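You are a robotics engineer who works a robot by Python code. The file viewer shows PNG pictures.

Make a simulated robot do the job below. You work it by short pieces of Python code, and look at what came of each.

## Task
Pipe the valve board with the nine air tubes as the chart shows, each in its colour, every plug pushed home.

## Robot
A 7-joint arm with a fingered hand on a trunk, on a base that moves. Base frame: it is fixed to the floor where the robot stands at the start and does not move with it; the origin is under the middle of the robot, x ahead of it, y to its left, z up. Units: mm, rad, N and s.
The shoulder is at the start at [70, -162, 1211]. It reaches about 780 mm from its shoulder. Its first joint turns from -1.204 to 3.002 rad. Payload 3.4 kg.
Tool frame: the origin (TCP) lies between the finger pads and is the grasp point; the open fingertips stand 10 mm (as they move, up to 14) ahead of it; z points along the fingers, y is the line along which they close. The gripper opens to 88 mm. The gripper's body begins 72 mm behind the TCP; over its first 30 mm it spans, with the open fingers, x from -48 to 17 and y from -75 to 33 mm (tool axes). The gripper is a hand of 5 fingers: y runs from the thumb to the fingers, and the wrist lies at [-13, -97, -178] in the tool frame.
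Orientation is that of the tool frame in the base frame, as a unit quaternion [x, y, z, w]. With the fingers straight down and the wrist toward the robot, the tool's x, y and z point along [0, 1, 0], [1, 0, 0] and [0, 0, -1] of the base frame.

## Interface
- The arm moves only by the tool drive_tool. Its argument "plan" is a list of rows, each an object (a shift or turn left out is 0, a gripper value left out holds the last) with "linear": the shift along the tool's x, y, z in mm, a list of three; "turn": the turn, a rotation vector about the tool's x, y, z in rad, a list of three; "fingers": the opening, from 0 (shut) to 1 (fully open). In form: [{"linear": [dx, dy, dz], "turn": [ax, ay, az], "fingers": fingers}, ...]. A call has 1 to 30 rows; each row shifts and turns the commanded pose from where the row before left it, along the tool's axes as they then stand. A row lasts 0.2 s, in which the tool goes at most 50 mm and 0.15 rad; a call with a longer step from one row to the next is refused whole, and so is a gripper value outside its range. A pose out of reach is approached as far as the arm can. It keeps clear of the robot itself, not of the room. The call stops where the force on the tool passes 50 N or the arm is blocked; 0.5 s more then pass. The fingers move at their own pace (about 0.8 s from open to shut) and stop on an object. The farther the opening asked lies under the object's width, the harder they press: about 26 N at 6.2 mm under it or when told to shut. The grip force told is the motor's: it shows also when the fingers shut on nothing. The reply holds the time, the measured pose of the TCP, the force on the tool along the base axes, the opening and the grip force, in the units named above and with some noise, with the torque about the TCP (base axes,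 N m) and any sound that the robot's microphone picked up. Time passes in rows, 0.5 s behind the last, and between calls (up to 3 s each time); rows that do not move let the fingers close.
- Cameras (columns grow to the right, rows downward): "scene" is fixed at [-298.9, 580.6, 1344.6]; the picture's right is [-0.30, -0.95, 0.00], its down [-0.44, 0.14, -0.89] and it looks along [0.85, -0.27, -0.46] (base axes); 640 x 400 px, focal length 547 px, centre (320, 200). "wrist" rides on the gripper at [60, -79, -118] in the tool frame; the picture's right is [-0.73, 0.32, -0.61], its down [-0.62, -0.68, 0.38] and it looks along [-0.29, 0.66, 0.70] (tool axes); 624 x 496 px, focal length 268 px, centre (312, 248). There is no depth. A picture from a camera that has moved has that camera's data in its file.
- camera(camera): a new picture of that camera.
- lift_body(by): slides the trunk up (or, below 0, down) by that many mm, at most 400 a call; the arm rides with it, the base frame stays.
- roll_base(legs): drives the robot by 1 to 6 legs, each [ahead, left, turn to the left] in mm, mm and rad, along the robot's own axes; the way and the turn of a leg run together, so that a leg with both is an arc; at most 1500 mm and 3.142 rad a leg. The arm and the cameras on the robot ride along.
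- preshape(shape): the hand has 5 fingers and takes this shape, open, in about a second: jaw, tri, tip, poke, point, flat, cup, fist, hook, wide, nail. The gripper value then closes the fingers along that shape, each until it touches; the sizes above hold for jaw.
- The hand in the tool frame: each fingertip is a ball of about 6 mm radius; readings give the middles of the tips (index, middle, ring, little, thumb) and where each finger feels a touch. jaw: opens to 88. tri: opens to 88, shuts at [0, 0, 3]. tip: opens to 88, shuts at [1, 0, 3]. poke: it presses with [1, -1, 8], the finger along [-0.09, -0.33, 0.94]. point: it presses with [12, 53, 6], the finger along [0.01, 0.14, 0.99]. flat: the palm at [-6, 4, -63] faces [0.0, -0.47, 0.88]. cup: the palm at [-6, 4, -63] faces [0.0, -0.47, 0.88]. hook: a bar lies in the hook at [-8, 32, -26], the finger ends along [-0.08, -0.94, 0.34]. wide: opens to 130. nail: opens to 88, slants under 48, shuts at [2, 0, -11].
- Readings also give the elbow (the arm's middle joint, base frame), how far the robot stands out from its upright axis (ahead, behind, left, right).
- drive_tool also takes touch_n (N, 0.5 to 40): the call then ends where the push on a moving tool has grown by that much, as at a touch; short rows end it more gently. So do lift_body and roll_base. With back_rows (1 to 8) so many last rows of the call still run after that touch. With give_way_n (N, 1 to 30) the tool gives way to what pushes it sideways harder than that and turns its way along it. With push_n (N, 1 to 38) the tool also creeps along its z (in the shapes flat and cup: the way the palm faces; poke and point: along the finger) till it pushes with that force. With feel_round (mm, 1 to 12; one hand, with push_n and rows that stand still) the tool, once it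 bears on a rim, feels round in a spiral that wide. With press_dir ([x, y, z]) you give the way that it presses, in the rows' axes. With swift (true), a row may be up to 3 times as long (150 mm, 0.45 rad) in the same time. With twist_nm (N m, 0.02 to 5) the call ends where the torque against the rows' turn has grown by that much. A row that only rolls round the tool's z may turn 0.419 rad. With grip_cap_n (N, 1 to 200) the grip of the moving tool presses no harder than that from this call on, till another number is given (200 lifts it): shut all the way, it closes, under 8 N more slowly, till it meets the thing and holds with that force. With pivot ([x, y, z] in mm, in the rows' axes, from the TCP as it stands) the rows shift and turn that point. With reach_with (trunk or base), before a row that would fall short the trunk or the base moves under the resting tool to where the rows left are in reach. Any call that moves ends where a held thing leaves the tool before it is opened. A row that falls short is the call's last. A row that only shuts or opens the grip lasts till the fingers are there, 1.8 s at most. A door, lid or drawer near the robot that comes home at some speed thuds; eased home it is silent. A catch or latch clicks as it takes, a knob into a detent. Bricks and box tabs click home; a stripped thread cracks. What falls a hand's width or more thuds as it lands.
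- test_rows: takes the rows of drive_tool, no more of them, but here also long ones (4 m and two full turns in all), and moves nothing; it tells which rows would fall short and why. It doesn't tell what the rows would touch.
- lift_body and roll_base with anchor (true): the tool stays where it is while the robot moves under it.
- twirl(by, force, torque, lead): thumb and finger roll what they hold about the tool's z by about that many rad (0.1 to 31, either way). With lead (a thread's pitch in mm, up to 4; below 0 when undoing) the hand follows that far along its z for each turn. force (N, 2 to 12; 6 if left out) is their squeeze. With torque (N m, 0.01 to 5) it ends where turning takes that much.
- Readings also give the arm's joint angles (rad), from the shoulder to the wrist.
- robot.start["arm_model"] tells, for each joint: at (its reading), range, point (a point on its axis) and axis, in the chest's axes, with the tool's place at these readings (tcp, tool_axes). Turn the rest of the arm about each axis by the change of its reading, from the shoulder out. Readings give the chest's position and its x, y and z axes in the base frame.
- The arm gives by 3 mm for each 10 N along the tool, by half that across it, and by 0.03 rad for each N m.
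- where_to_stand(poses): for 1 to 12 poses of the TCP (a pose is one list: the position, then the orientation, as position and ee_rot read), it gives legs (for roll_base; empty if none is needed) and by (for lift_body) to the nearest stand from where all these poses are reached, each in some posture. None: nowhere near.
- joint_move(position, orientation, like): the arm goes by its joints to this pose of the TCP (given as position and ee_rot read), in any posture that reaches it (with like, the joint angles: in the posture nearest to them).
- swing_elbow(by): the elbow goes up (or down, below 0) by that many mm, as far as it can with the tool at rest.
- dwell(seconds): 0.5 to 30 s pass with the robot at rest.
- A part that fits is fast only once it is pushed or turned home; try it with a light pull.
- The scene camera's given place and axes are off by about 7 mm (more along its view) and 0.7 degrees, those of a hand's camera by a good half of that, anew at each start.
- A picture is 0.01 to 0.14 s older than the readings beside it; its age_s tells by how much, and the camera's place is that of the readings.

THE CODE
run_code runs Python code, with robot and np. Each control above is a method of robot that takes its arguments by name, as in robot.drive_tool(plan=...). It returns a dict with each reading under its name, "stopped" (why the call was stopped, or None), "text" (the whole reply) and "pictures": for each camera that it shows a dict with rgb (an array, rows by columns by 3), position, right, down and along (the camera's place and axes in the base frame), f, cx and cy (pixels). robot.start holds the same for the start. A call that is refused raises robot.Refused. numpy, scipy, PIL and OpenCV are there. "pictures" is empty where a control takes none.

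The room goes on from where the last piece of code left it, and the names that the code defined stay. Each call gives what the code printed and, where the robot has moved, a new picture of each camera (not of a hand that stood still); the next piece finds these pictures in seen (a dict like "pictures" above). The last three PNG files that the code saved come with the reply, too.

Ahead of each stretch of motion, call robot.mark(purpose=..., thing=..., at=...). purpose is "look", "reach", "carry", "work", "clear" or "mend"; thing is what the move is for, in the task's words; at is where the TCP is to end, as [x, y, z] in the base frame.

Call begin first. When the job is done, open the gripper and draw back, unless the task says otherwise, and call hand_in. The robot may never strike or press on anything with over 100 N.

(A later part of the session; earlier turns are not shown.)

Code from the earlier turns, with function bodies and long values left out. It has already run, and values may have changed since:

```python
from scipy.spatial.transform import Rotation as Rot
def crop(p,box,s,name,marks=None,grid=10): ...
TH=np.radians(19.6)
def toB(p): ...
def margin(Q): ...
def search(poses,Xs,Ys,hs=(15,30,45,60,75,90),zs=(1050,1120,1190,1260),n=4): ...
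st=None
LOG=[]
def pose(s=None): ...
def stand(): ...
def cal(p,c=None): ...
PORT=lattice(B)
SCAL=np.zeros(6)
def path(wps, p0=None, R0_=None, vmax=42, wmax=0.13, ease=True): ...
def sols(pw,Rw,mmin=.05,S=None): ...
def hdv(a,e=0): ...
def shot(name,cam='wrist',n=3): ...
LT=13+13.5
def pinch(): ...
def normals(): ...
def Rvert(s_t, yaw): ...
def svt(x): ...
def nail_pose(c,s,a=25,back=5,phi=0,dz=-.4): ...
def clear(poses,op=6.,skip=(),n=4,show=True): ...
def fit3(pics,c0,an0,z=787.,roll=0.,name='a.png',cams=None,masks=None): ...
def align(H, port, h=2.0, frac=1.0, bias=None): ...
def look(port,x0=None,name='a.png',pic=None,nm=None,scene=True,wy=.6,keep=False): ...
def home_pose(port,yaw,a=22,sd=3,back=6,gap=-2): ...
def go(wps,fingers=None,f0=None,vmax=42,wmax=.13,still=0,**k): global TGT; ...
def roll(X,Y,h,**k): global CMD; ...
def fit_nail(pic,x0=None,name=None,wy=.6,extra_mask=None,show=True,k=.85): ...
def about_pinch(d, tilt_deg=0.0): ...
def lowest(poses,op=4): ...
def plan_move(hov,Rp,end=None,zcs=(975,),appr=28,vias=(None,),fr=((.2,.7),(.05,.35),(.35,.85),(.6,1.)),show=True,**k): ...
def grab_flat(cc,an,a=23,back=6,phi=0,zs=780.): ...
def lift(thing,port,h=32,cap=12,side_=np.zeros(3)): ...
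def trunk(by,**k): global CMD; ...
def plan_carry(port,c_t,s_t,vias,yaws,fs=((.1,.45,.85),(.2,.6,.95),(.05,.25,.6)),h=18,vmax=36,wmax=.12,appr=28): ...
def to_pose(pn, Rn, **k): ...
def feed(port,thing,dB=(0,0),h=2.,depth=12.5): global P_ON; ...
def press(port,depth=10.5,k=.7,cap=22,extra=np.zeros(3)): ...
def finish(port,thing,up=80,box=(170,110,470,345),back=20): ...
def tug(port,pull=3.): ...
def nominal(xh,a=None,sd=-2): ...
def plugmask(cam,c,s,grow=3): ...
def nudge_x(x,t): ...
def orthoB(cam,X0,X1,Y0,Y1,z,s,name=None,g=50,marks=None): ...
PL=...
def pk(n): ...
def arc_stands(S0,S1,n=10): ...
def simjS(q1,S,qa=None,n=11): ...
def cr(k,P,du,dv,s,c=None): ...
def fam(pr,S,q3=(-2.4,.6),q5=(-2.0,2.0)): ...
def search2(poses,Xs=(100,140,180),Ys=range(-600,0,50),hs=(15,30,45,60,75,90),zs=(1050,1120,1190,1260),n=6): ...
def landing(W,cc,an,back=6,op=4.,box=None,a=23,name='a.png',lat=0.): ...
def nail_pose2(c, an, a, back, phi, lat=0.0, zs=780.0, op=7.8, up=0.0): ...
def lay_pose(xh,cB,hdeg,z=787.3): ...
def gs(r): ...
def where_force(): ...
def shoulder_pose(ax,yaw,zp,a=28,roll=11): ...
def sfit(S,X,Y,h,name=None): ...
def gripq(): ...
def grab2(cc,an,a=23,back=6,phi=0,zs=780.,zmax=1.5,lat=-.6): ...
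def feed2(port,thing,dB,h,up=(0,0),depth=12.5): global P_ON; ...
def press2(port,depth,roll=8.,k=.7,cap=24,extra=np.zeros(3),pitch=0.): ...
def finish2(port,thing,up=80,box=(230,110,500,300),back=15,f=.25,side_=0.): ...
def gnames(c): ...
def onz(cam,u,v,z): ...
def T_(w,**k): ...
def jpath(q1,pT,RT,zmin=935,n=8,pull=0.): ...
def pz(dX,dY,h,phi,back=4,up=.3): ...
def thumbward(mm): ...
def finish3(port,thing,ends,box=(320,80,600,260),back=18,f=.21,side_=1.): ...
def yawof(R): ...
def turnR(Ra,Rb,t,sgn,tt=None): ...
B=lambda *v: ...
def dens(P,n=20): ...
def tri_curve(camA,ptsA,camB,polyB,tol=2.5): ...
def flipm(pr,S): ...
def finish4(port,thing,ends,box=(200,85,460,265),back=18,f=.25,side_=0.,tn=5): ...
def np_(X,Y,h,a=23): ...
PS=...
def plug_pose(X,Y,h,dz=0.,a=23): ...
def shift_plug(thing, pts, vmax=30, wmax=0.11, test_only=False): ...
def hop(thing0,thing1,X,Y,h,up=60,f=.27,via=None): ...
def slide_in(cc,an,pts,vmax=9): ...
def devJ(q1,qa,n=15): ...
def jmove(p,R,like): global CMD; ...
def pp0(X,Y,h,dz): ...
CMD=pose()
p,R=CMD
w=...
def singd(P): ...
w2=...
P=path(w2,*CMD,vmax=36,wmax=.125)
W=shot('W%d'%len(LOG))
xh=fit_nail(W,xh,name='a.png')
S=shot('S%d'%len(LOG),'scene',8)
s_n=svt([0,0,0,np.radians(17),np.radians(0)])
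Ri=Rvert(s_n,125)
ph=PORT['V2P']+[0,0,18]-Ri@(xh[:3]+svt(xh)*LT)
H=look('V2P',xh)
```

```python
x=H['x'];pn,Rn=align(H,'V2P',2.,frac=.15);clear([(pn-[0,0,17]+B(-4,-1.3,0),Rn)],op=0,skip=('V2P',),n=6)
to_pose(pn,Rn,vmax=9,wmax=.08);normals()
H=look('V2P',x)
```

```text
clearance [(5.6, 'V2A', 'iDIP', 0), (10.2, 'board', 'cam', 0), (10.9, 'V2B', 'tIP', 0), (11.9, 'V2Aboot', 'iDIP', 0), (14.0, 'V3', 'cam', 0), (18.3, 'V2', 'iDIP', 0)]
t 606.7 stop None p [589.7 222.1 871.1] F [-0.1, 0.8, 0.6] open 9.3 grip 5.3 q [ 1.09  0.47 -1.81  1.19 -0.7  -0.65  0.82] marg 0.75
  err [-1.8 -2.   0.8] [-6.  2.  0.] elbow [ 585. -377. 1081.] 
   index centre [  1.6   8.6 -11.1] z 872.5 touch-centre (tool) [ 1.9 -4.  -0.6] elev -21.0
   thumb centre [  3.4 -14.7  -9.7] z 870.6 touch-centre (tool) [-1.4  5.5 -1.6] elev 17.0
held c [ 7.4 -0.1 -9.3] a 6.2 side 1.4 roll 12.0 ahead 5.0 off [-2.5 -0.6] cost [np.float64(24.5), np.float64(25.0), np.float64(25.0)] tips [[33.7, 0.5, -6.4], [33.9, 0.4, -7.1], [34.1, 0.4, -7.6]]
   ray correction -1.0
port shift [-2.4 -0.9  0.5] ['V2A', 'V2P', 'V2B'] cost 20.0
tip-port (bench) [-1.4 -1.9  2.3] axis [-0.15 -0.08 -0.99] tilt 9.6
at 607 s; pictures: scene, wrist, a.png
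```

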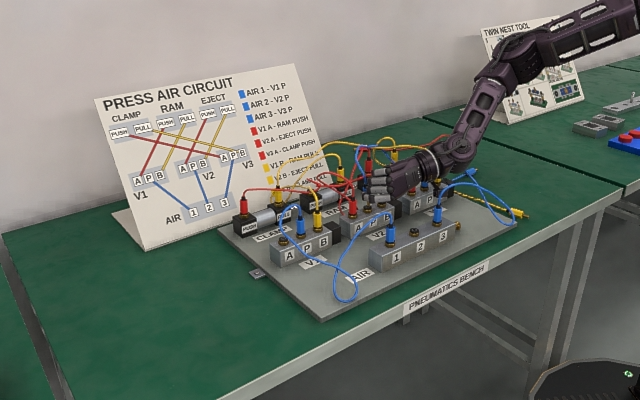

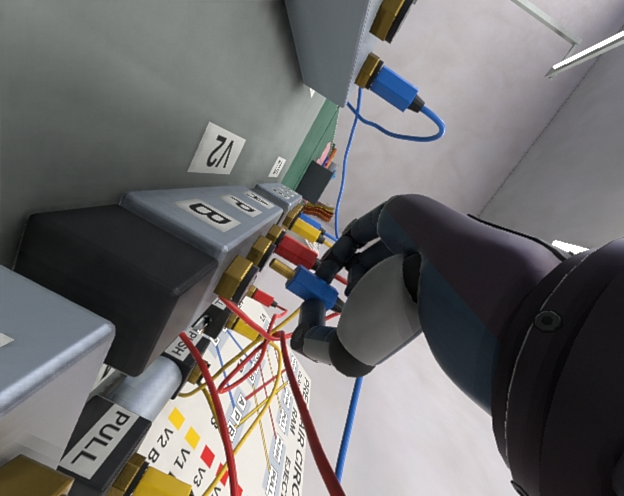

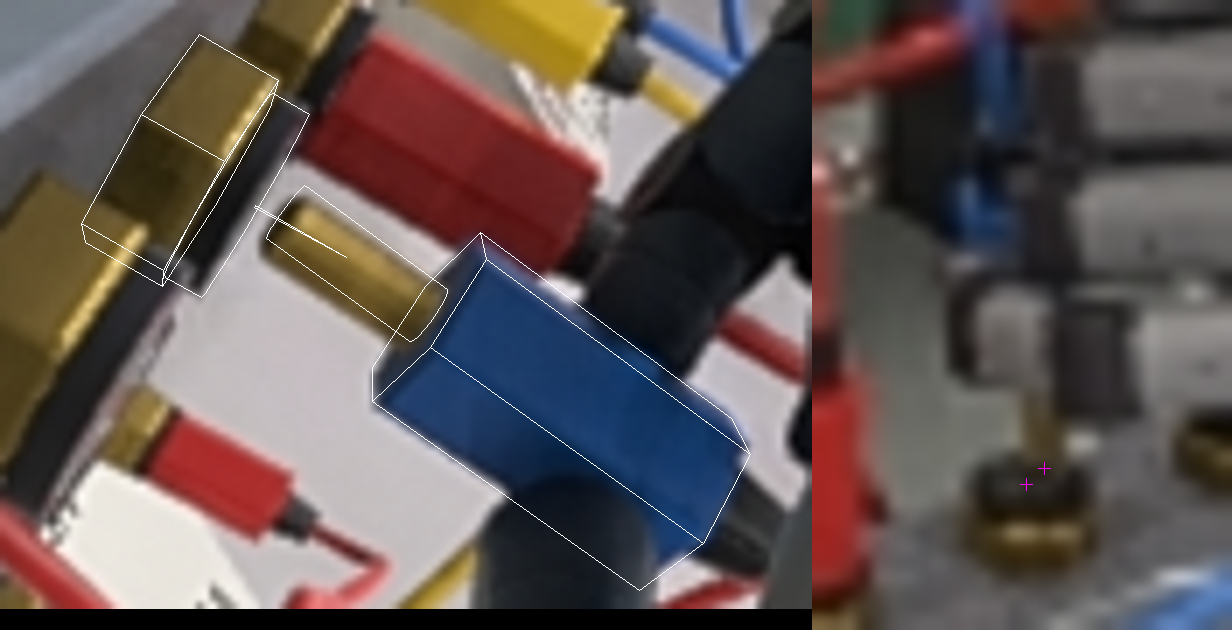

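```python
H=look('V2P',x,keep=True,pic=H['W'],name=None)
feed2('V2P','blue air tube, plug into V2 P',(0.4,1.7),2.2,up=(-4.0,-1.4))
```

```text
port shift [-2.4 -0.9  0.5] ['V2A', 'V2P', 'V2B'] cost 20.0
tip-port (bench) [-0.8 -0.9  2.2] axis [-0.14 -0.05 -0.99] tilt 8.3
t 608.7 stop None p [588.3 221.8 857.4] F [-0.6, 1.0, 4.9] open 8.2 grip 12.3 q [ 1.05  0.44 -1.8   1.14 -0.75 -0.64  0.86] marg 0.77
  moved [ -1.4  -0.3 -13.7] asked [ -3.5  -0.9 -14.7]  [3.4, 8.0, -11.4] [1.0, -12.0, -12.5] 
   index centre [  3.4   8.  -11.4] z 857.1 touch-centre (tool) [-0.8 -2.6  0.5] elev 14.0
   thumb centre [  1.  -12.  -12.5] z 859.9 touch-centre (tool) [1.8 3.6 1.9] elev -31.0
  drift [  2.1   0.6 -13.7]
at 609 s; pictures: scene, wrist, a.png
```

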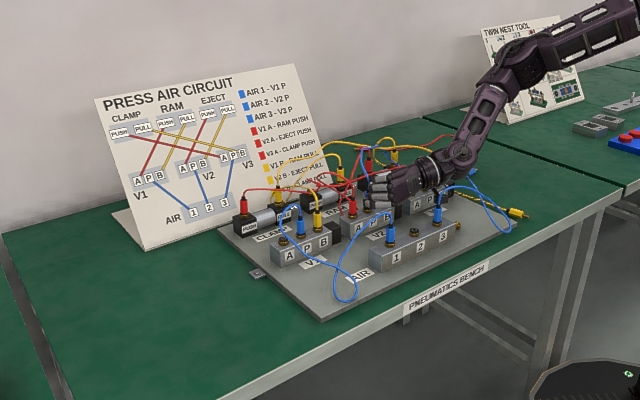

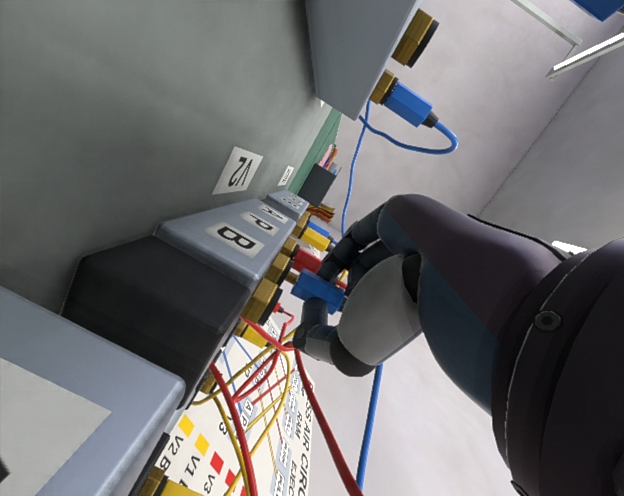

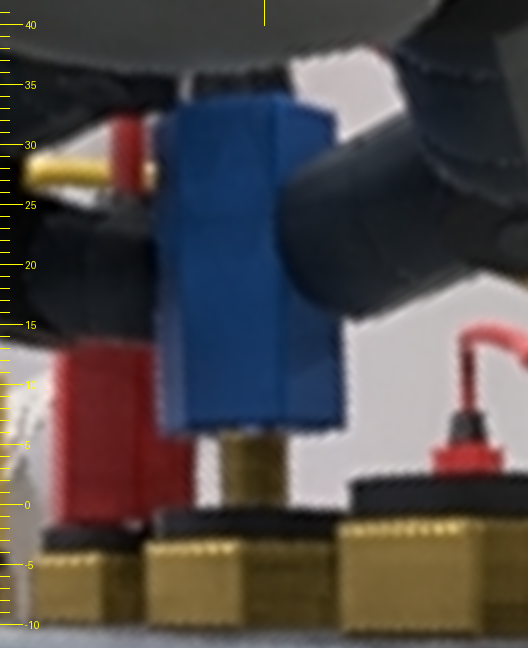

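```python
press2('V2P',6.4+(20-4.9)*.4,roll=6.5,k=0,extra=thumbward(1.8),cap=200,pitch=4.5)
```

```text
clearance [(3.8, 'V2B', 'tIP', 0), (5.3, 'V2A', 'iDIP', 0), (6.4, 'board', 'cam', 0)]
t 609.9 stop None p [589.5 222.4 849.2] F [0.0, 1.9, 13.0] open 5.6 grip 25.6 q [ 1.02  0.44 -1.76  1.08 -0.89 -0.59  1.08] marg 0.81
  heard snap
   index centre [  3.4   8.  -11.4] z 850.7 touch-centre (tool) [ 0.  -2.2  1.3] elev -15.0
   thumb centre [ -0.8 -10.1 -12.4] z 853.0 touch-centre (tool) [1.5 2.1 1.4] elev -34.0
at 610 s; pictures: scene, wrist, a.png
```

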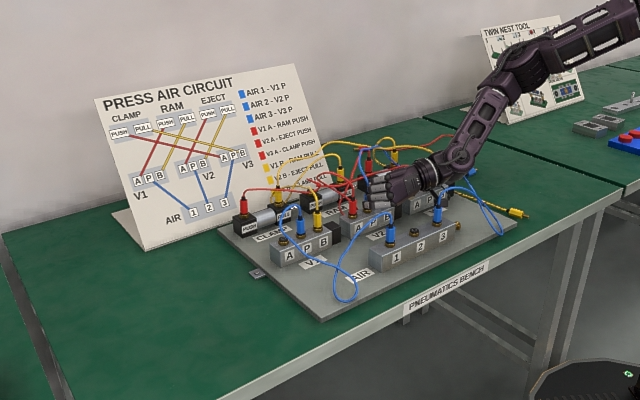

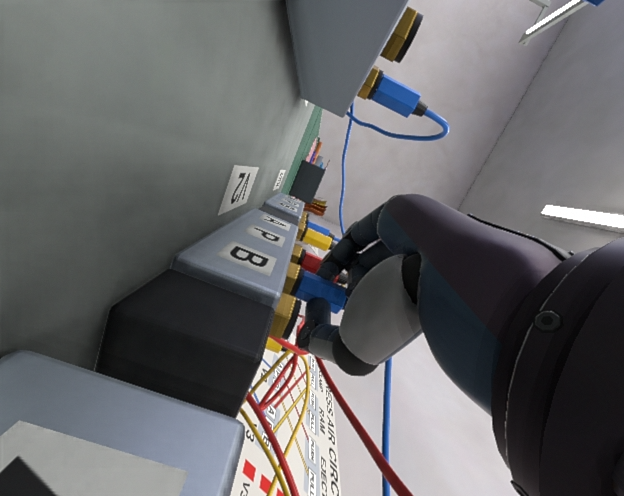

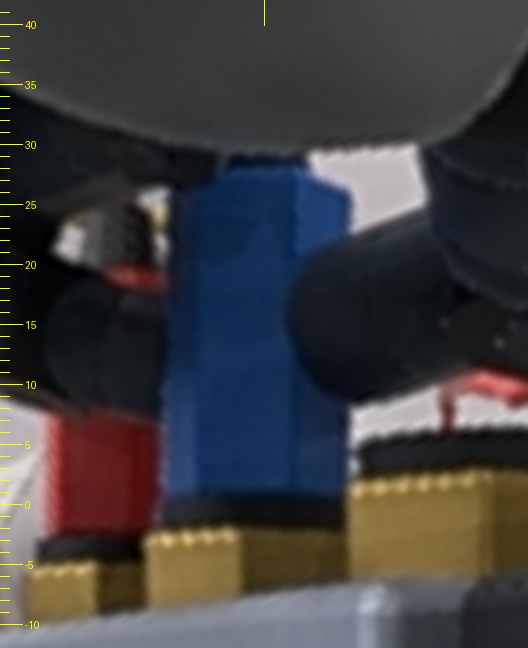

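```python
W,S=finish4('V2P','blue air tube, plug in V2 P',[(-2,-1,25),(-4,-4,52),(-4,-12,80),(0,-26,110)],box=(300,85,560,265),back=15,f=.21,side_=1.)
```

```text
t 610.8 stop None p [588.3 222.9 851.2] F [1.3, -2.2, 2.8] open 5.2 grip 25.7 q [ 1.02  0.44 -1.76  1.1  -0.86 -0.59  1.06] marg 0.81
  moved [-1.2  0.5  2. ] asked [0.  0.5 7.5]  [2.5, 7.4, -11.3] [1.0, -10.3, -12.3] 
t 611.4 stop None p [587.7 222.7 850.9] F [2.0, -1.6, 0.6] open 5.1 grip 26.1 q [ 1.02  0.44 -1.76  1.1  -0.86 -0.59  1.05] marg 0.81
  moved [-0.6 -0.2 -0.3] asked [0.  0.  2.8]  [2.5, 7.4, -11.3] [1.0, -10.3, -12.3] 
t 613.5 stop None p [578.2 207.7 871.1] F [0.5, -0.3, 0.2] open 19.6 grip 0.1 q [ 1.06  0.51 -1.77  1.29 -0.72 -0.67  0.9 ] marg 0.75
  moved [ -9.5 -15.   20.2] asked [ -8.3 -14.4  20. ]  [1.9, 15.6, -11.3] [1.7, -16.1, -10.7] 
None None
t 618.8 stop None p [585.7 185.6 982.2] F [-0.1, 0.8, 0.0] open 19.6 grip 0.1 q [ 1.32  0.7  -1.84  1.72 -0.35 -0.78  0.63] marg 0.63
  moved [  7.5 -22.1 111.1] asked [  8.7 -24.5 110. ]  [1.9, 15.6, -11.3] [1.7, -16.1, -10.7] 
None None
at 619 s; pictures: scene, wrist, a.png, b.png
```

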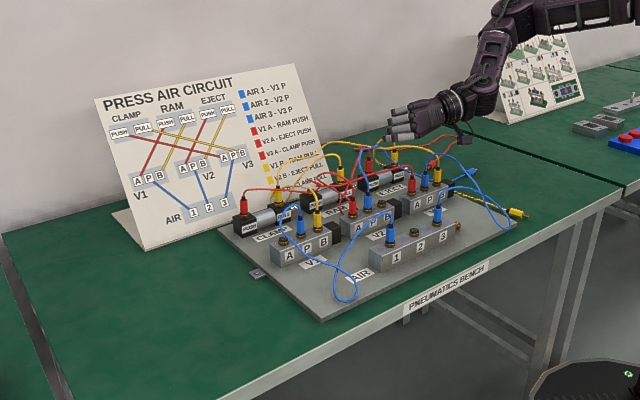

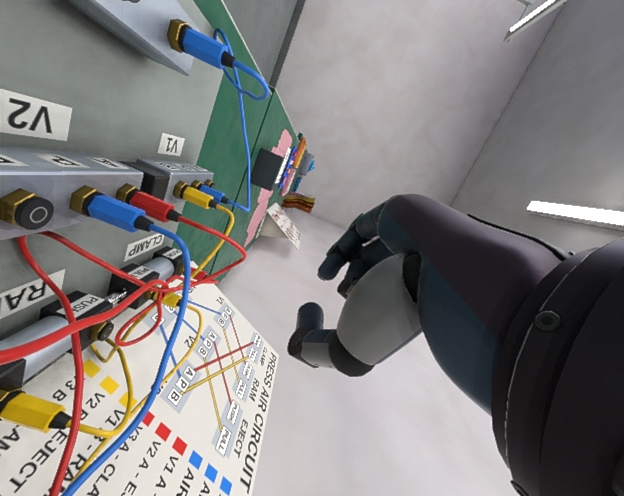

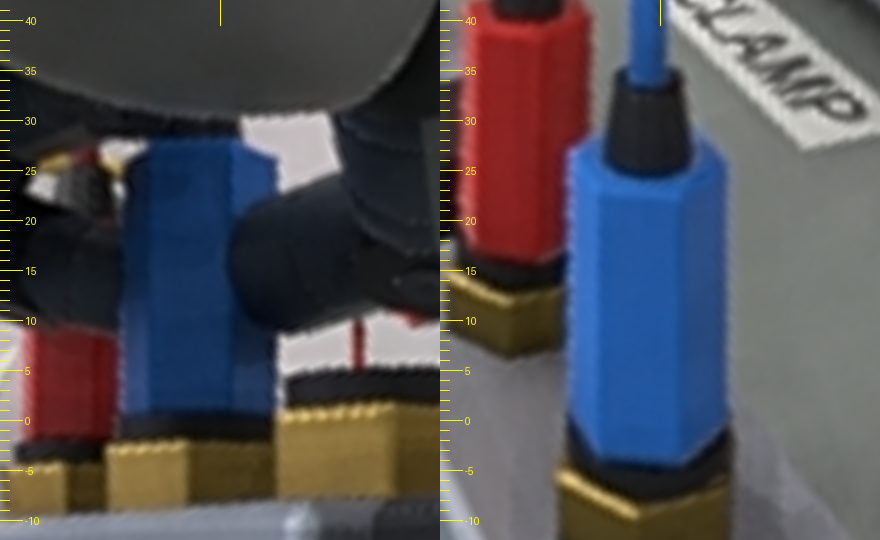

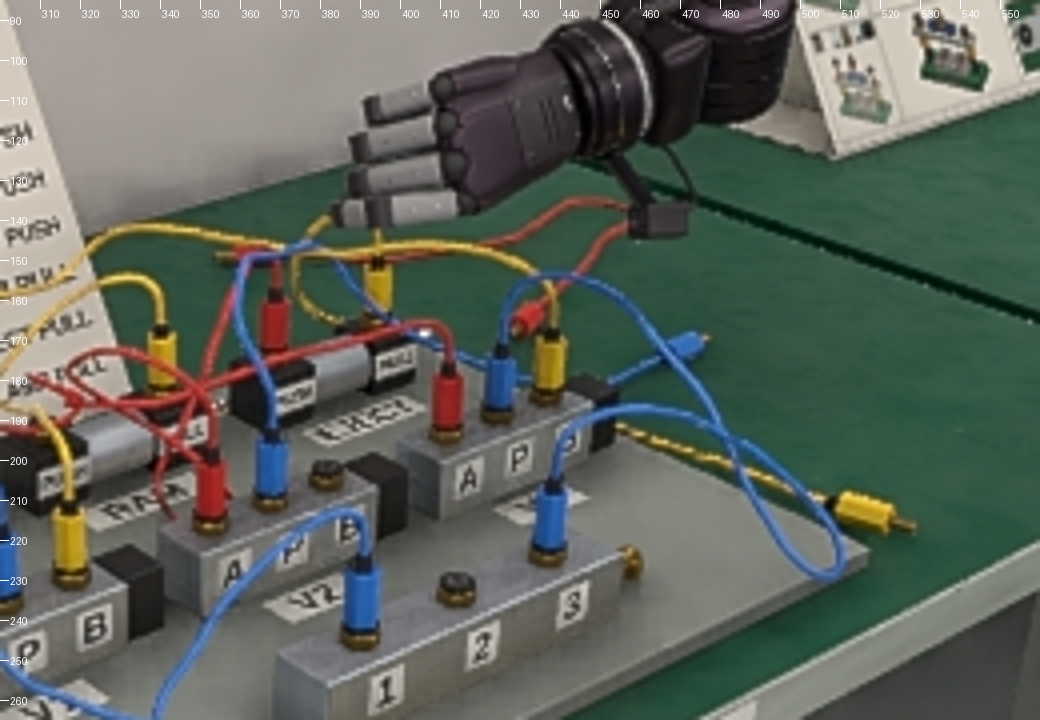

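```python
S=shot('S%d'%len(LOG),'scene',16);SC=cal(S,SCAL)
print(onz(SC,471,171.5,787),onz(SC,477,169.5,787),onz(SC,460,177,784),onz(SC,452,180.5,783))
cb=onz(SC,471,171.5,787);c,an=sfit(S,cb[0],cb[1],-85,name='a.png')
S0=stand();print(S0,st['joint angles'])
g,Rp=nail_pose(c,hdv(an),23,6);clear([(g,Rp)],op=8)
for z in(1221,1150):
    Q,e,m=sols(g,Rp,S=(S0[0],S0[1],S0[2],z),mmin=.1);print(z,len(Q))
    for i in np.argsort(Q[:,2])[::max(1,len(Q)//10)]: print('   ',Q[i].round(2),toB(e[i]).round(),m[i].round(2))
for yaw in(86,90,93,97,100):
    print(yaw);clear([home_pose('AIR2',yaw,a=15)],op=0,skip=('AIR2',),n=5)
```

```text
[ 679.9 -387.7  787. ] [ 678.7 -409.2  787. ] [ 678.9 -346.3  784. ] [ 678.6 -317.2  783. ]
lying [ 766. -133.] heading -61.5 cost 18.8
  bench [ 677.  -382.3  787. ] -81.1
(np.float64(182.30901413246195), np.float64(-502.4702512249355), np.float64(1.0089154666091114), 1219.1) [1.325, 0.703, -1.836, 1.723, -0.351, -0.782, 0.628]
  clearance [(-0.0, 'table', 'ttip', 0), (54.5, 'EJpullboot', 'wrist', 0), (61.1, 'EJpull', 'wrist', 0), (66.2, 'sol3', 'palm2', 0)]
1221 0
1150 0
86
  clearance [(5.0, 'AIR1', 'iPIP', 0), (11.2, 'AIR1boot', 'iPIP', 0), (13.7, 'AIR3', 'tIP', 0), (17.9, 'AIR', 'iDIP', 0), (18.5, 'AIR3boot', 'tIP', 0)]
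90
  clearance [(7.5, 'AIR1', 'iPIP', 0), (13.3, 'AIR3', 'tIP', 0), (13.8, 'AIR1boot', 'iPIP', 0), (17.8, 'AIR3boot', 'tIP', 0), (17.9, 'AIR', 'iDIP', 0)]
93
  clearance [(9.5, 'AIR1', 'iPIP', 0), (11.4, 'AIR3', 'tMP', 0), (15.9, 'AIR1boot', 'iPIP', 0), (17.5, 'AIR3boot', 'tIP', 0), (17.9, 'AIR', 'iDIP', 0)]
97
  clearance [(8.3, 'AIR3', 'tMP', 0), (12.3, 'AIR1', 'iPIP', 0), (14.5, 'AIR3boot', 'tMP', 0), (17.9, 'AIR', 'iDIP', 0), (18.7, 'AIR1boot', 'iPIP', 0)]
100
  clearance [(6.1, 'AIR3', 'tMP', 0), (12.2, 'AIR3boot', 'tMP', 0), (14.5, 'AIR1', 'iPIP', 0), (17.9, 'AIR', 'iDIP', 0), (20.9, 'AIR1boot', 'iPIP', 0)]
at 619 s; pictures: a.png
```

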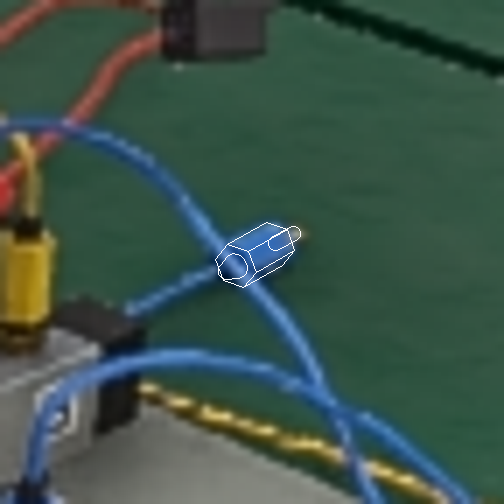

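```python
PL['b1']=(679,-387,-88);g,Rp=pk('b1');hp=home_pose('AIR2',94,a=15)
print('pick');search([(g,Rp)],(140,182),range(-650,150,75),hs=(-30,0,20,40,60,80),zs=(1050,1120,1190,1260,1330),n=12)
print('both');search([(g,Rp),hp],(140,182),range(-650,150,75),hs=(-30,0,20,40,60,80),zs=(1120,1190,1260,1330),n=8)
```

```text
pick
   (0.45, 182, -200, 80, 1120, [0.45])
   (0.44, 182, -275, 80, 1120, [0.44])
   (0.41, 182, -125, 60, 1050, [0.41])
   (0.4, 182, -200, 80, 1050, [0.4])
   (0.39, 182, -125, 80, 1120, [0.39])
   (0.39, 182, -200, 60, 1050, [0.39])
   (0.39, 182, -275, 80, 1050, [0.39])
   (0.37, 182, -50, 60, 1050, [0.37])
   (0.37, 182, -125, 80, 1050, [0.37])
   (0.36, 182, -50, 60, 1120, [0.36])
   (0.36, 182, -125, 80, 1190, [0.36])
   (0.36, 182, -125, 60, 1120, [0.36])
both
   (0.35, 182, -275, 80, 1260, [0.35, 0.47])
   (0.32, 182, -200, 80, 1260, [0.32, 0.42])
   (0.28, 182, -125, 60, 1260, [0.28, 0.44])
   (0.28, 182, -350, 80, 1260, [0.28, 0.45])
   (0.25, 182, -200, 60, 1260, [0.25, 0.53])
   (0.22, 182, -125, 40, 1190, [0.22, 0.22])
   (0.21, 182, -275, 60, 1260, [0.21, 0.54])
   (0.21, 182, -425, 80, 1260, [0.21, 0.45])
at 619 s; pictures: none, as the robot has not moved
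```

```python
for S_ in((182,-275,80,1240),(182,-275,80,1150),(182,-320,95,1240)):
  for nm,pr in(('pick',(g,Rp)),('AIR2',hp),('y1',PS['y1']),('V2B',PS['V2B'])):
    Q,e,m=sols(*pr,S=(S_[0],S_[1],np.radians(S_[2]),S_[3]),mmin=.15);print(S_,nm,len(Q))
    for i in np.argsort(Q[:,2])[::max(1,len(Q)//6)]: print('   ',Q[i].round(2),toB(e[i]).round(),m[i].round(2))
```

```text
(182, -275, 80, 1240) pick 11
    [ 0.47  1.4  -2.15  1.03 -0.36  1.04  0.27] [ 650. -266. 1165.] 0.37
    [ 0.13  1.42 -1.7   1.03  2.64 -1.07 -2.79] [ 649. -280. 1165.] 0.21
    [ 0.13  1.42 -1.7   1.03 -0.5   1.07  0.35] [ 649. -280. 1165.] 0.34
    [-0.25  1.41 -1.2   1.03  2.5  -1.11 -2.73] [ 646. -295. 1165.] 0.27
    [-0.25  1.41 -1.2   1.03 -0.64  1.11  0.41] [ 646. -295. 1165.] 0.3
    [-0.54  1.38 -0.81  1.03  2.36 -1.15 -2.67] [ 642. -309. 1162.] 0.26
    [-0.54  1.38 -0.81  1.03 -0.78  1.15  0.47] [ 642. -309. 1162.] 0.26
    [-0.71  1.33 -0.52  1.03  2.23 -1.21 -2.62] [ 637. -323. 1158.] 0.21
    [-0.71  1.33 -0.52  1.03 -0.91  1.21  0.52] [ 637. -323. 1158.] 0.21
    [ 2.6   1.76  2.34  1.03  2.36 -1.15 -2.67] [ 642. -309. 1162.] 0.23
    [ 2.6   1.76  2.34  1.03 -0.78  1.15  0.47] [ 642. -309. 1162.] 0.23
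(182, -275, 80, 1240) AIR2 7
    [-0.44  0.37 -0.41  2.05 -1.21 -1.19  0.11] [ 434. -351.  965.] 0.23
    [-0.48  0.28 -0.31  2.05 -1.24 -1.07  0.06] [ 406. -360.  962.] 0.34
    [-0.51  0.18 -0.23  2.05 -1.28 -0.96  0.02] [ 377. -365.  960.] 0.45
    [-0.53  0.08 -0.14  2.05 -1.3  -0.85 -0.02] [ 347. -366.  959.] 0.47
    [-0.54 -0.03 -0.06  2.05 -1.33 -0.73 -0.07] [ 318. -364.  960.] 0.38
    [-0.54 -0.13  0.02  2.05 -1.35 -0.61 -0.11] [ 289. -358.  963.] 0.27
    [-0.53 -0.23  0.1   2.05 -1.36 -0.5  -0.16] [ 261. -349.  966.] 0.17
(182, -275, 80, 1240) y1 3
    [ 0.2   1.43 -2.17  1.75  1.25  0.93 -0.02] [ 649. -289. 1172.] 0.4
    [-0.51  1.45 -1.37  1.75  1.14  0.83  0.03] [ 645. -313. 1181.] 0.58
    [2.63 1.69 1.77 1.75 1.14 0.83 0.03] [ 645. -313. 1181.] 0.33
(182, -275, 80, 1240) V2B 35
    [-0.28  1.32 -0.97  1.96 -1.12 -1.17  0.98] [ 638. -297. 1139.] 0.25
    [-0.67  1.16 -0.43  1.96  1.95  0.95 -2.27] [ 614. -345. 1119.] 0.46
    [-0.81  0.87 -0.06  1.96  1.89  0.62 -2.44] [ 560. -398. 1080.] 0.35
    [-0.8   0.67  0.11  1.96 -1.25 -0.4   0.56] [ 515. -418. 1052.] 0.35
    [-0.72  0.37  0.33  1.96 -0.56 -0.1  -0.33] [ 441. -421. 1009.] 0.43
    [-0.59  0.1   0.55  1.96 -1.94  0.3   0.85] [ 370. -391.  973.] 0.5
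    [-0.48 -0.06  0.71  1.96 -1.88  0.52  0.66] [ 330. -355.  955.] 0.34
(182, -275, 80, 1150) pick 17
    [ 1.09  1.81 -2.31  1.38  2.23 -1.22 -2.54] [ 642. -343. 1158.] 0.19
    [ 0.81  1.77 -2.14  1.38 -0.79  1.15  0.54] [ 648. -324. 1164.] 0.26
    [ 0.42  1.73 -1.86  1.38 -0.66  1.09  0.46] [ 653. -304. 1168.] 0.32
    [-0.07  1.73 -1.49  1.38 -0.53  1.04  0.38] [ 657. -284. 1170.] 0.37
    [-0.52  1.75 -1.15  1.38 -0.38  1.    0.28] [ 659. -264. 1169.] 0.41
    [ 2.62  1.4   2.    1.38 -0.38  1.    0.28] [ 659. -264. 1169.] 0.35
    [ 2.04  1.31  2.35  1.38 -0.08  0.96  0.07] [ 661. -224. 1160.] 0.21
    [ 1.2   0.9   2.36  1.38 -2.23 -1.22  2.59] [ 629. -124. 1068.] 0.19
    [ 1.29  0.96  2.4   1.38  0.8   1.16 -0.49] [ 637. -132. 1085.] 0.17
(182, -275, 80, 1150) AIR2 0
(182, -275, 80, 1150) y1 5
    [ 0.22  1.75 -2.14  2.04  1.08  0.83  0.  ] [ 651. -309. 1178.] 0.43
    [-0.39  1.72 -1.62  2.04  1.18  0.94 -0.06] [ 657. -283. 1167.] 0.47
    [ 2.75  1.42  1.52  2.04  1.18  0.94 -0.06] [ 657. -283. 1167.] 0.21
    [ 2.11  1.4   2.07  2.04  1.26  1.05 -0.11] [ 660. -257. 1153.] 0.36
    [ 1.71  1.33  2.39  2.04  1.33  1.17 -0.15] [ 661. -232. 1137.] 0.18
(182, -275, 80, 1150) V2B 19
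    [-0.99  0.75  0.34  2.28 -0.71 -0.49  0.13] [ 536. -438. 1007.] 0.16
    [-0.83  0.45  0.47  2.28  0.02 -0.35 -0.77] [ 462. -441.  948.] 0.23
    [-0.72  0.26  0.57  2.28 -2.58  0.42  1.71] [ 413. -423.  912.] 0.23
    [-0.58  0.08  0.7   2.28  0.84 -0.59 -1.83] [ 368. -390.  883.] 0.23
    [-0.51  0.    0.76  2.28 -2.23  0.68  1.18] [ 347. -369.  871.] 0.23
    [-0.35 -0.15  0.92  2.28  0.99 -0.89 -2.17] [ 313. -318.  854.] 0.23
    [-0.26 -0.21  1.01  2.28 -2.14  0.99  0.89] [ 300. -289.  849.] 0.19
(182, -320, 95, 1240) pick 11
    [ 0.12  1.31 -2.24  0.91  0.27  1.11 -0.04] [ 627. -217. 1137.] 0.3
    [-0.07  1.33 -1.94  0.91  0.12  1.1   0.03] [ 629. -228. 1143.] 0.31
    [-0.29  1.34 -1.6   0.91 -0.03  1.1   0.1 ] [ 631. -240. 1148.] 0.31
    [-0.52  1.34 -1.26  0.91 -0.17  1.11  0.17] [ 631. -252. 1151.] 0.31
    [-0.72  1.31 -0.95  0.91 -0.32  1.12  0.24] [ 631. -265. 1153.] 0.29
    [-0.86  1.28 -0.69  0.91  2.68 -1.14 -2.84] [ 630. -278. 1154.] 0.16
    [-0.86  1.28 -0.69  0.91 -0.46  1.14  0.3 ] [ 630. -278. 1154.] 0.27
    [-0.96  1.23 -0.48  0.91  2.54 -1.18 -2.78] [ 628. -291. 1154.] 0.19
    [-0.96  1.23 -0.48  0.91 -0.6   1.18  0.36] [ 628. -291. 1154.] 0.19
    [ 2.62  1.8   1.88  0.91 -0.17  1.11  0.17] [ 631. -252. 1151.] 0.31
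    [ 2.42  1.83  2.19  0.91 -0.32  1.12  0.24] [ 631. -265. 1153.] 0.29
(182, -320, 95, 1240) AIR2 6
    [-0.51  0.34 -0.17  2.04 -1.15 -1.22  0.14] [ 443. -347.  971.] 0.19
    [-0.53  0.24 -0.09  2.04 -1.18 -1.11  0.09] [ 415. -357.  966.] 0.3
    [-0.53  0.13 -0.01  2.04 -1.21 -1.    0.04] [ 387. -363.  962.] 0.41
    [-0.53  0.03  0.07  2.04 -1.24 -0.89 -0.01] [ 358. -366.  959.] 0.43
    [-0.52 -0.07  0.16  2.04 -1.26 -0.78 -0.06] [ 328. -365.  958.] 0.33
    [-0.5  -0.17  0.24  2.04 -1.28 -0.67 -0.11] [ 299. -361.  958.] 0.23
(182, -320, 95, 1240) y1 4
    [-0.22  1.35 -1.89  1.7   1.41  1.16 -0.01] [ 632. -240. 1151.] 0.25
    [-0.65  1.36 -1.38  1.7   1.32  1.06  0.01] [ 634. -262. 1164.] 0.36
    [2.49 1.78 1.76 1.7  1.32 1.06 0.01] [ 634. -262. 1164.] 0.36
    [2.12 1.82 2.21 1.7  1.23 0.96 0.05] [ 634. -285. 1174.] 0.36
(182, -320, 95, 1240) V2B 34
    [-0.89  1.24 -0.37  1.92 -1.1  -1.21  1.07] [ 629. -279. 1151.] 0.21
    [-1.    1.05 -0.1   1.92  1.97  1.   -2.18] [ 611. -328. 1132.] 0.15
    [-0.96  0.66  0.22  1.92  1.87  0.57 -2.4 ] [ 544. -400. 1080.] 0.19
    [-0.89  0.47  0.36  1.92 -1.26 -0.35  0.58] [ 500. -418. 1050.] 0.26
    [-0.7   0.12  0.65  1.92  0.95 -0.13 -1.89] [ 405. -409.  992.] 0.46
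    [-0.57 -0.02  0.81  1.92 -1.89  0.34  0.8 ] [ 361. -384.  968.] 0.38
    [-0.32 -0.2   1.1   1.92  1.26 -0.67 -2.56] [ 307. -325.  944.] 0.21
at 619 s; pictures: none, as the robot has not moved
```

```python
def pq(pr): return list(map(float,pr[0]))+Rot.from_matrix(pr[1]).as_quat().tolist()
def wts(prs):
    r=robot.where_to_stand(poses=[pq(x) for x in prs]);print(r['text'].split('\n')[0][:300]);return r
r=wts([hp]);r=wts([(g,Rp)]);r=wts([(g,Rp),hp])
print({k_:v for k_,v in st.items() if 'stand' in k_ or 'out' in k_})
for s in LOG:
    if 'position' in s and np.linalg.norm(np.array(s['position'])[:2]-PORT['AIR3'][:2])<20 and s['position'][2]<856: print('AIR3',np.round(s['joint angles'],2),toB([*s['robot x, y, heading'][:2],0]).round(),np.degrees(s['robot x, y, heading'][2]-TH).round(),s['chest position'][2],yawof(pose(s)[1]).round());break
for s in LOG:
    if 'position' in s and np.linalg.norm(np.array(s['position'])[:2]-PORT['AIR1'][:2])<20 and s['position'][2]<856: print('AIR1',np.round(s['joint angles'],2),toB([*s['robot x, y, heading'][:2],0]).round(),np.degrees(s['robot x, y, heading'][2]-TH).round(),s['chest position'][2],yawof(pose(s)[1]).round());break
```

```text
legs: []
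legs: [[150.0, 75.0, 0.0]]
legs: [[150.0, 75.0, 0.0]]
{"joints allow a turn about the tool's z of": [2.618, -2.793], 'stands out': [647.0, 261.0, 261.0, 413.0]}
AIR3 [-0.54  0.3  -0.36  1.95 -1.44 -0.74  0.42] [ 181. -290.    0.] 68.0 1269.4 100.0
AIR1 [ 0.46  1.08 -1.94  1.89 -1.47 -1.12  1.  ] [145. 147.   0.] 20.0 1283.6 95.0
at 619 s; pictures: scene, wrist
```

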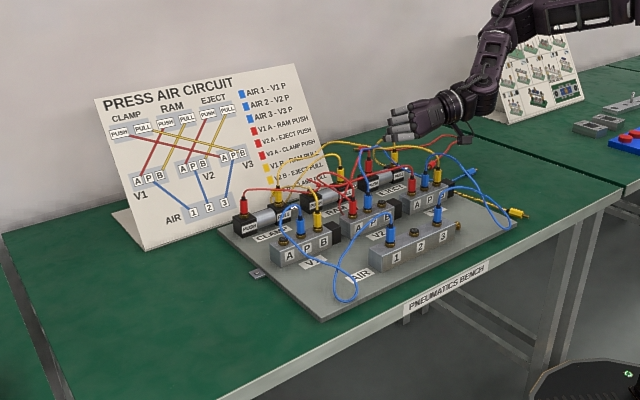

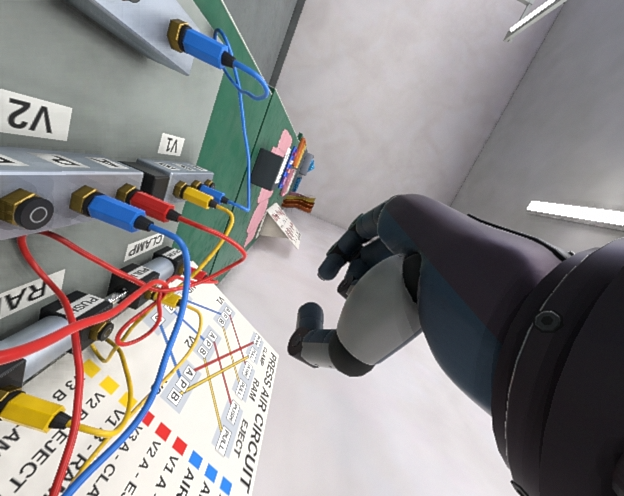

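```python
robot.mark(purpose='reach',thing='blue air tube, plug for AIR 2',at=g.tolist())
print(np.round([s_[0] for s_ in arc_stands(stand(),(180,-300,np.radians(78)))]))
trunk(30);roll(180,-300,78,anchor=True);print(toB(np.array(st['elbow'])).round())
p,R=CMD;hov=g+[0,0,26]
for ts in((.25,.65,.97),(.1,.5,.9),(.4,.85,1.)):
    w=[(B(640,-150,1010),turnR(R,Rp,ts[0],1)),(B(670,-310,985),turnR(R,Rp,ts[1],1)),(hov+[0,0,70],turnR(R,Rp,ts[2],1)),(hov,Rp)]
    if T_(w+[(g,Rp)]): P=path(w,*CMD);clear(P,op=8);print(lowest(P));print(singd(P[::2]));break
```

```text
[182. 186. 188. 189. 190. 190. 189. 187. 184. 180.]
t 619.8 stop None p [ 585.7  186.6 1011.2] F [-0.3, -0.6, 0.9] open 19.6 grip 0.0 q [ 1.32  0.7  -1.83  1.72 -0.36 -0.78  0.63] marg 0.63
t 624.3 stop None p [ 579.8  186.3 1011.1] F [0.3, -0.6, -0.6] open 19.6 grip 0.0 q [ 0.96  1.74 -1.95  2.4  -0.99 -0.98  0.98] marg 0.11
  stand [ 174.67 -304.22    1.37 1247.6 ] tcp [ 609.  -19. 1011.]
[ 651. -356. 1254.]
18 every row is in reach
  clearance [(26.0, 'table', 'ttip', 17), (76.8, 'sol3', 'lMCP', 17), (82.7, 'EJpullboot', 'wrist', 17), (87.0, 'board', 'lMCP', 17)]
[ 970.  985. 1008. 1008. 1007. 1004. 1001.  999. 1033. 9999. 9999. 9999. 9999. 9999. 9999. 9999. 9999. 9999.]
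[0.21, 0.45, 0.54, 0.55, 0.51, 0.44, 0.31, 0.15, 0.03]
at 624 s; pictures: scene, wrist
```

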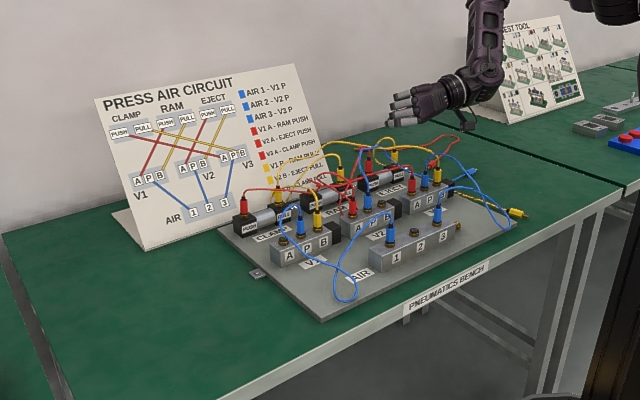

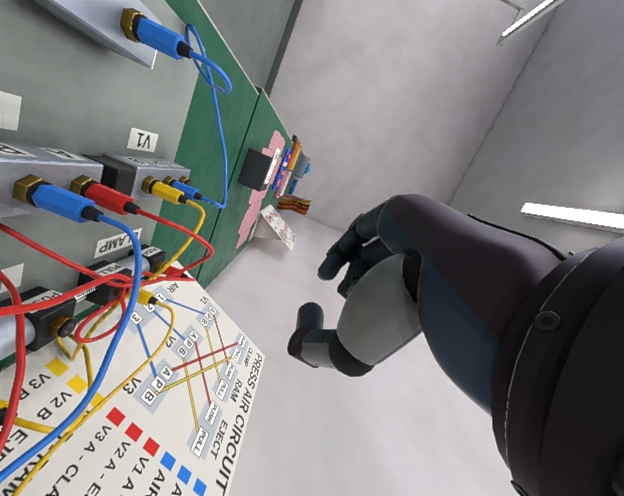

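```python
go(w,fingers=.27)
W=shot('W%d'%len(LOG));cc,an=fit3([W],B(679,-387,787),np.radians(-88)+TH,name='b.png');print(toB(cc).round(1),np.degrees(an-TH));landing(W,cc,an,op=7.8)
```

```text
t 630.2 stop stopped in row 18: the arm was blocked; the commanded pose is now the measured one p [ 765.  -134.9  865.2] F [-0.4, 0.2, -0.1] open 23.6 grip 0.0 q [-1.18  2.   -0.84  1.48 -2.88 -0.94  2.99] marg -0.02
  err [-2.4 -0.9 63.4] [104.  -6. -47.] elbow [ 654. -216. 1254.] 
lying [ 763.4 -134.1] heading -66.7 cost 11.6
[ 674.1 -382.4  787. ] -86.3305115991278
at 630 s; pictures: scene, wrist, b.png, a.png
```

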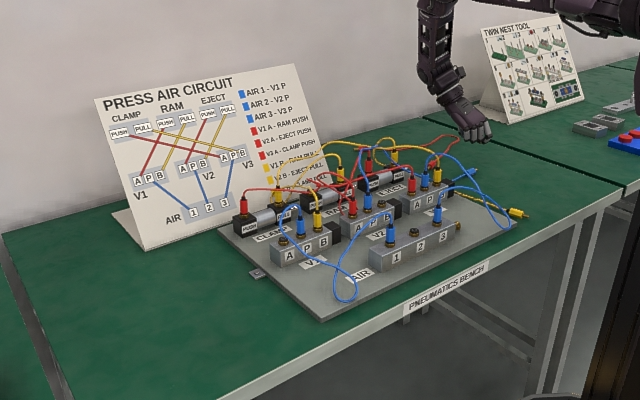

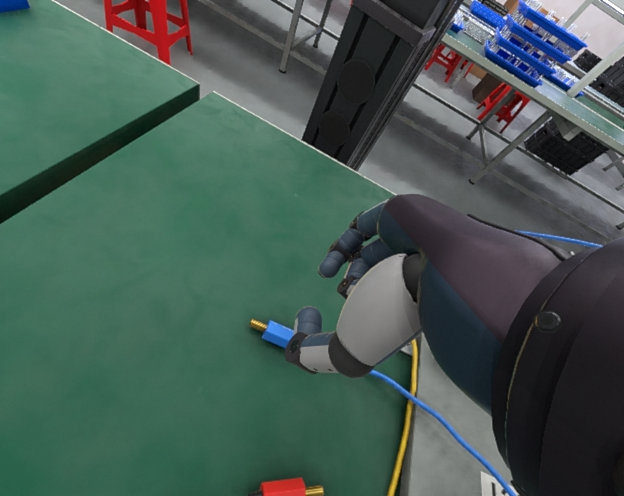

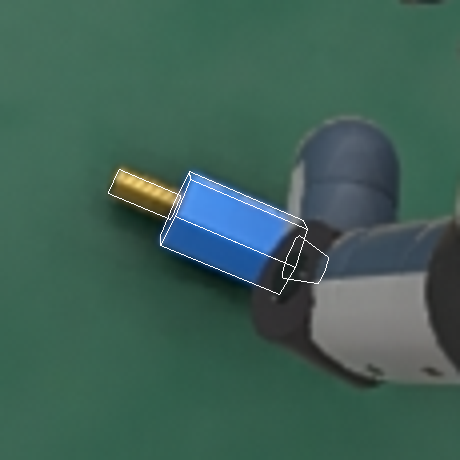

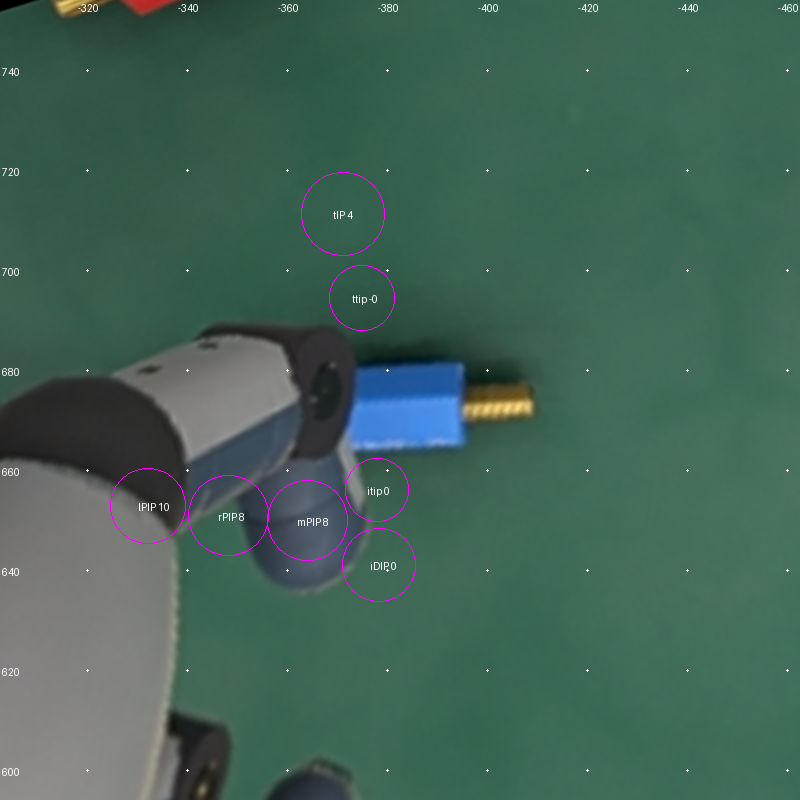

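```python
g,Rp=nail_pose(cc,hdv(an),23,6);qa=np.array(st['joint angles']);S0=stand()
for dz in(45,90):
  Q,e,m=sols(g+[0,0,dz],Rp,mmin=.2);k=(Q[:,5]>0)&(Q[:,0]<1.5)
  for i in np.where(k)[0]:
    low,dev,cl,P=devJ(Q[i],qa);print(dz,Q[i].round(2),toB(e[i]).round(),'low',round(low),'dev',round(dev),cl,toB(P[7][0]).round())
```

```text
45 [-0.93  1.68 -0.56  1.33 -0.57  1.04  0.47] [ 658. -299. 1219.] low 801 dev 182 21.4 [ 849. -368.  833.]
45 [-0.28  1.63 -1.11  1.33 -0.7   1.09  0.55] [ 656. -318. 1217.] low 818 dev 193 38.1 [ 863. -383.  855.]
45 [ 0.96  1.64 -2.24  1.33 -0.83  1.15  0.62] [ 652. -337. 1212.] low 819 dev 209 39.1 [ 873. -431.  887.]
90 [ 1.48  0.87  2.33  1.47  0.7   1.1  -0.42] [ 631. -140. 1192.] low 826 dev 780 10.6 [ 841.  -29. 1530.]
90 [ 1.39  0.82  2.3   1.47  0.82  1.17 -0.49] [ 623. -130. 1174.] low 824 dev 766 10.9 [ 846.   -5. 1494.]
90 [-0.77  1.86 -0.88  1.47 -0.35  0.98  0.32] [ 658. -268. 1263.] low 819 dev 182 39.1 [ 852. -375.  864.]
90 [-0.52  1.81 -1.01  1.47 -0.5   1.02  0.43] [ 657. -290. 1264.] low 822 dev 185 42.4 [ 855. -374.  868.]
90 [-0.2   1.78 -1.22  1.47 -0.63  1.07  0.52] [ 655. -312. 1262.] low 827 dev 191 47.5 [ 861. -376.  875.]
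90 [ 0.2   1.76 -1.51  1.47 -0.76  1.13  0.6 ] [ 652. -333. 1258.] low 835 dev 199 54.8 [ 869. -382.  887.]
90 [ 0.62  1.77 -1.82  1.47 -0.88  1.2   0.67] [ 647. -353. 1251.] low 843 dev 209 63.2 [ 877. -391.  901.]
at 630 s; pictures: none, as the robot has not moved
```

```python
robot.mark(purpose='mend',thing='blue air tube, plug for AIR 2',at=(g+[0,0,45]).tolist())
try:
    jmove(g+[0,0,45],Rp,[-0.1,1.63,-1.25,1.33,-0.7,1.09,0.55])
    W1=shot('W%d'%len(LOG));cc,an=fit3([W1,W],cc,an,name='b.png');print(toB(cc).round(1),np.degrees(an-TH))
    g,Rp=nail_pose(cc,hdv(an),23,6);T_([(g,Rp)],vmax=11)
except robot.Refused as e: print('refused',e)
```

```text
t 633.8 stop None p [ 761.7 -131.6  820. ] F [-1.0, -0.2, 0.2] open 22.9 grip 0.1 q [-0.44  1.62 -0.95  1.33 -0.7   1.08  0.55] marg 0.34
  elbow [ 655. -316. 1220.] tcp [ 673.4 -379.5  820. ] None
lying [ 763.3 -133.4] heading -65.6 cost 18.3
[ 674.3 -381.8  787. ] -85.19119142408691
6 every row is in reach
at 634 s; pictures: scene, wrist, b.png
```

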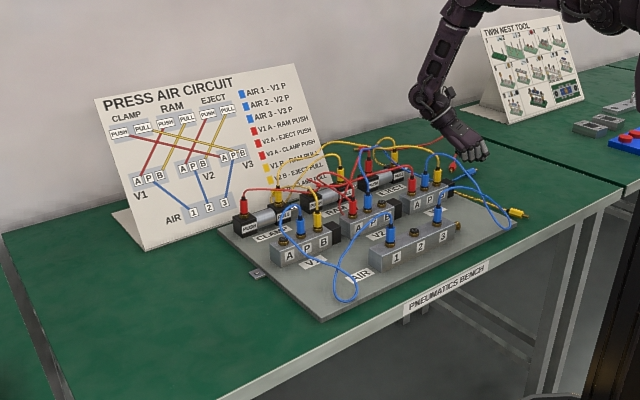

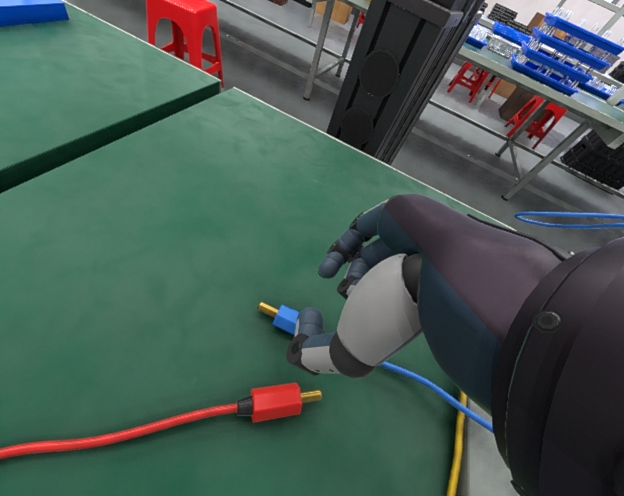

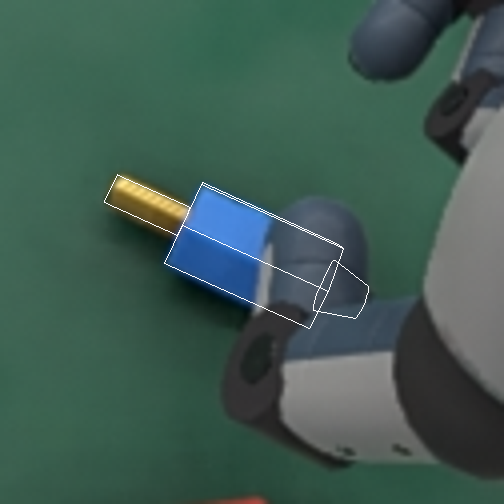

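```python
robot.mark(purpose='reach',thing='blue air tube, plug for AIR 2',at=g.tolist())
go([(g+[0,0,18],Rp)],vmax=14,wmax=.06);p,R=pose()
if np.linalg.norm(p-g-[0,0,18])<4 and min(margin(np.array([st['joint angles']]))[0])>.08:
    ok=grab2(cc,an);print(ok,pinch())
    if ok or pinch()[2]<788.2:
        xh=lift('blue air tube, plug for AIR 2','AIR2');print(gripq(),xh)
```

```text
t 634.8 stop None p [ 761.1 -132.3  794. ] F [-0.5, -0.2, -0.4] open 22.9 grip 0.2 q [-0.4   1.52 -0.91  1.24 -0.82  1.12  0.6 ] marg 0.29
  err [-0.  -1.6  0.2] [ 1. -5. -7.] elbow [ 648. -328. 1192.] 
t 635.9 stop None p [ 761.8 -130.9  777.6] F [-0.3, 0.4, 0.0] open 22.9 grip 0.1 q [-0.36  1.44 -0.89  1.17 -0.88  1.15  0.61] marg 0.26
  err [ 0.1 -0.4  0.8] [ 1. -5. -8.] elbow [ 646. -330. 1169.] 
pinch along -5.9 lat 0.2 up 1.2 tips z [np.float64(787.6), np.float64(788.8)]
t 636.5 stop None p [ 760.4 -130.2  775.7] F [0.3, -0.8, 2.0] open 23.0 grip 0.0 q [-0.36  1.44 -0.89  1.16 -0.89  1.16  0.61] marg 0.26
pinch along -6.8 lat 1.8 up -1.1 tips z [np.float64(785.7), np.float64(786.0)]
[[-2.5, 14.6, -5.1], None, None, None, None]
t 638.6 stop None p [ 761.  -130.2  775.5] F [-0.4, 0.2, 2.8] open 11.3 grip 4.6 q [-0.36  1.43 -0.89  1.16 -0.89  1.16  0.61] marg 0.25
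   [3.1, 10.2, -10.2] [3.1, -13.5, -11.8]
   index centre [  3.1  10.2 -10.2] z 786.1 touch-centre (tool) [-1.6 -1.9 -0.2] elev -10.0
   thumb centre [  3.1 -13.5 -11.8] z 787.6 touch-centre (tool) [-1.9  3.3  3.5] elev -50.0
sum of normals -60.3379651590991
False [ 761.87 -128.22  786.84]
t 640.1 stop None p [ 761.2 -129.6  805.3] F [0.5, -0.3, -0.2] open 9.3 grip 6.2 q [-0.42  1.56 -0.92  1.28 -0.79  1.11  0.59] marg 0.3
  moved [ 0.2  0.6 29.8] asked [ 0.  0. 32.]  [2.7, 9.3, -10.4] [1.2, -13.6, -10.9] 
   index centre [  2.7   9.3 -10.4] z 815.9 touch-centre (tool) [ 0.9 -2.8 -1.1] elev 26.0
   thumb centre [  1.2 -13.6 -10.9] z 815.8 touch-centre (tool) [0.5 4.8 1. ] elev -8.0
held c [ 8.5 -1.2 -9.3] a 24.1 side 0.0 roll 15.0 ahead 6.5 off [-0.6  1.5] cost [np.float64(9.9), np.float64(9.9), np.float64(9.9), np.float64(9.9)] tips [[32.7, -1.2, 1.5], [32.7, -1.3, 1.4], [32.7, -1.3, 1.4]]
   ray correction 1.5
17.405536397389252 [ 7.9  -0.42 -8.2   0.42  0.    0.27]
at 640 s; pictures: scene, wrist, a.png
```

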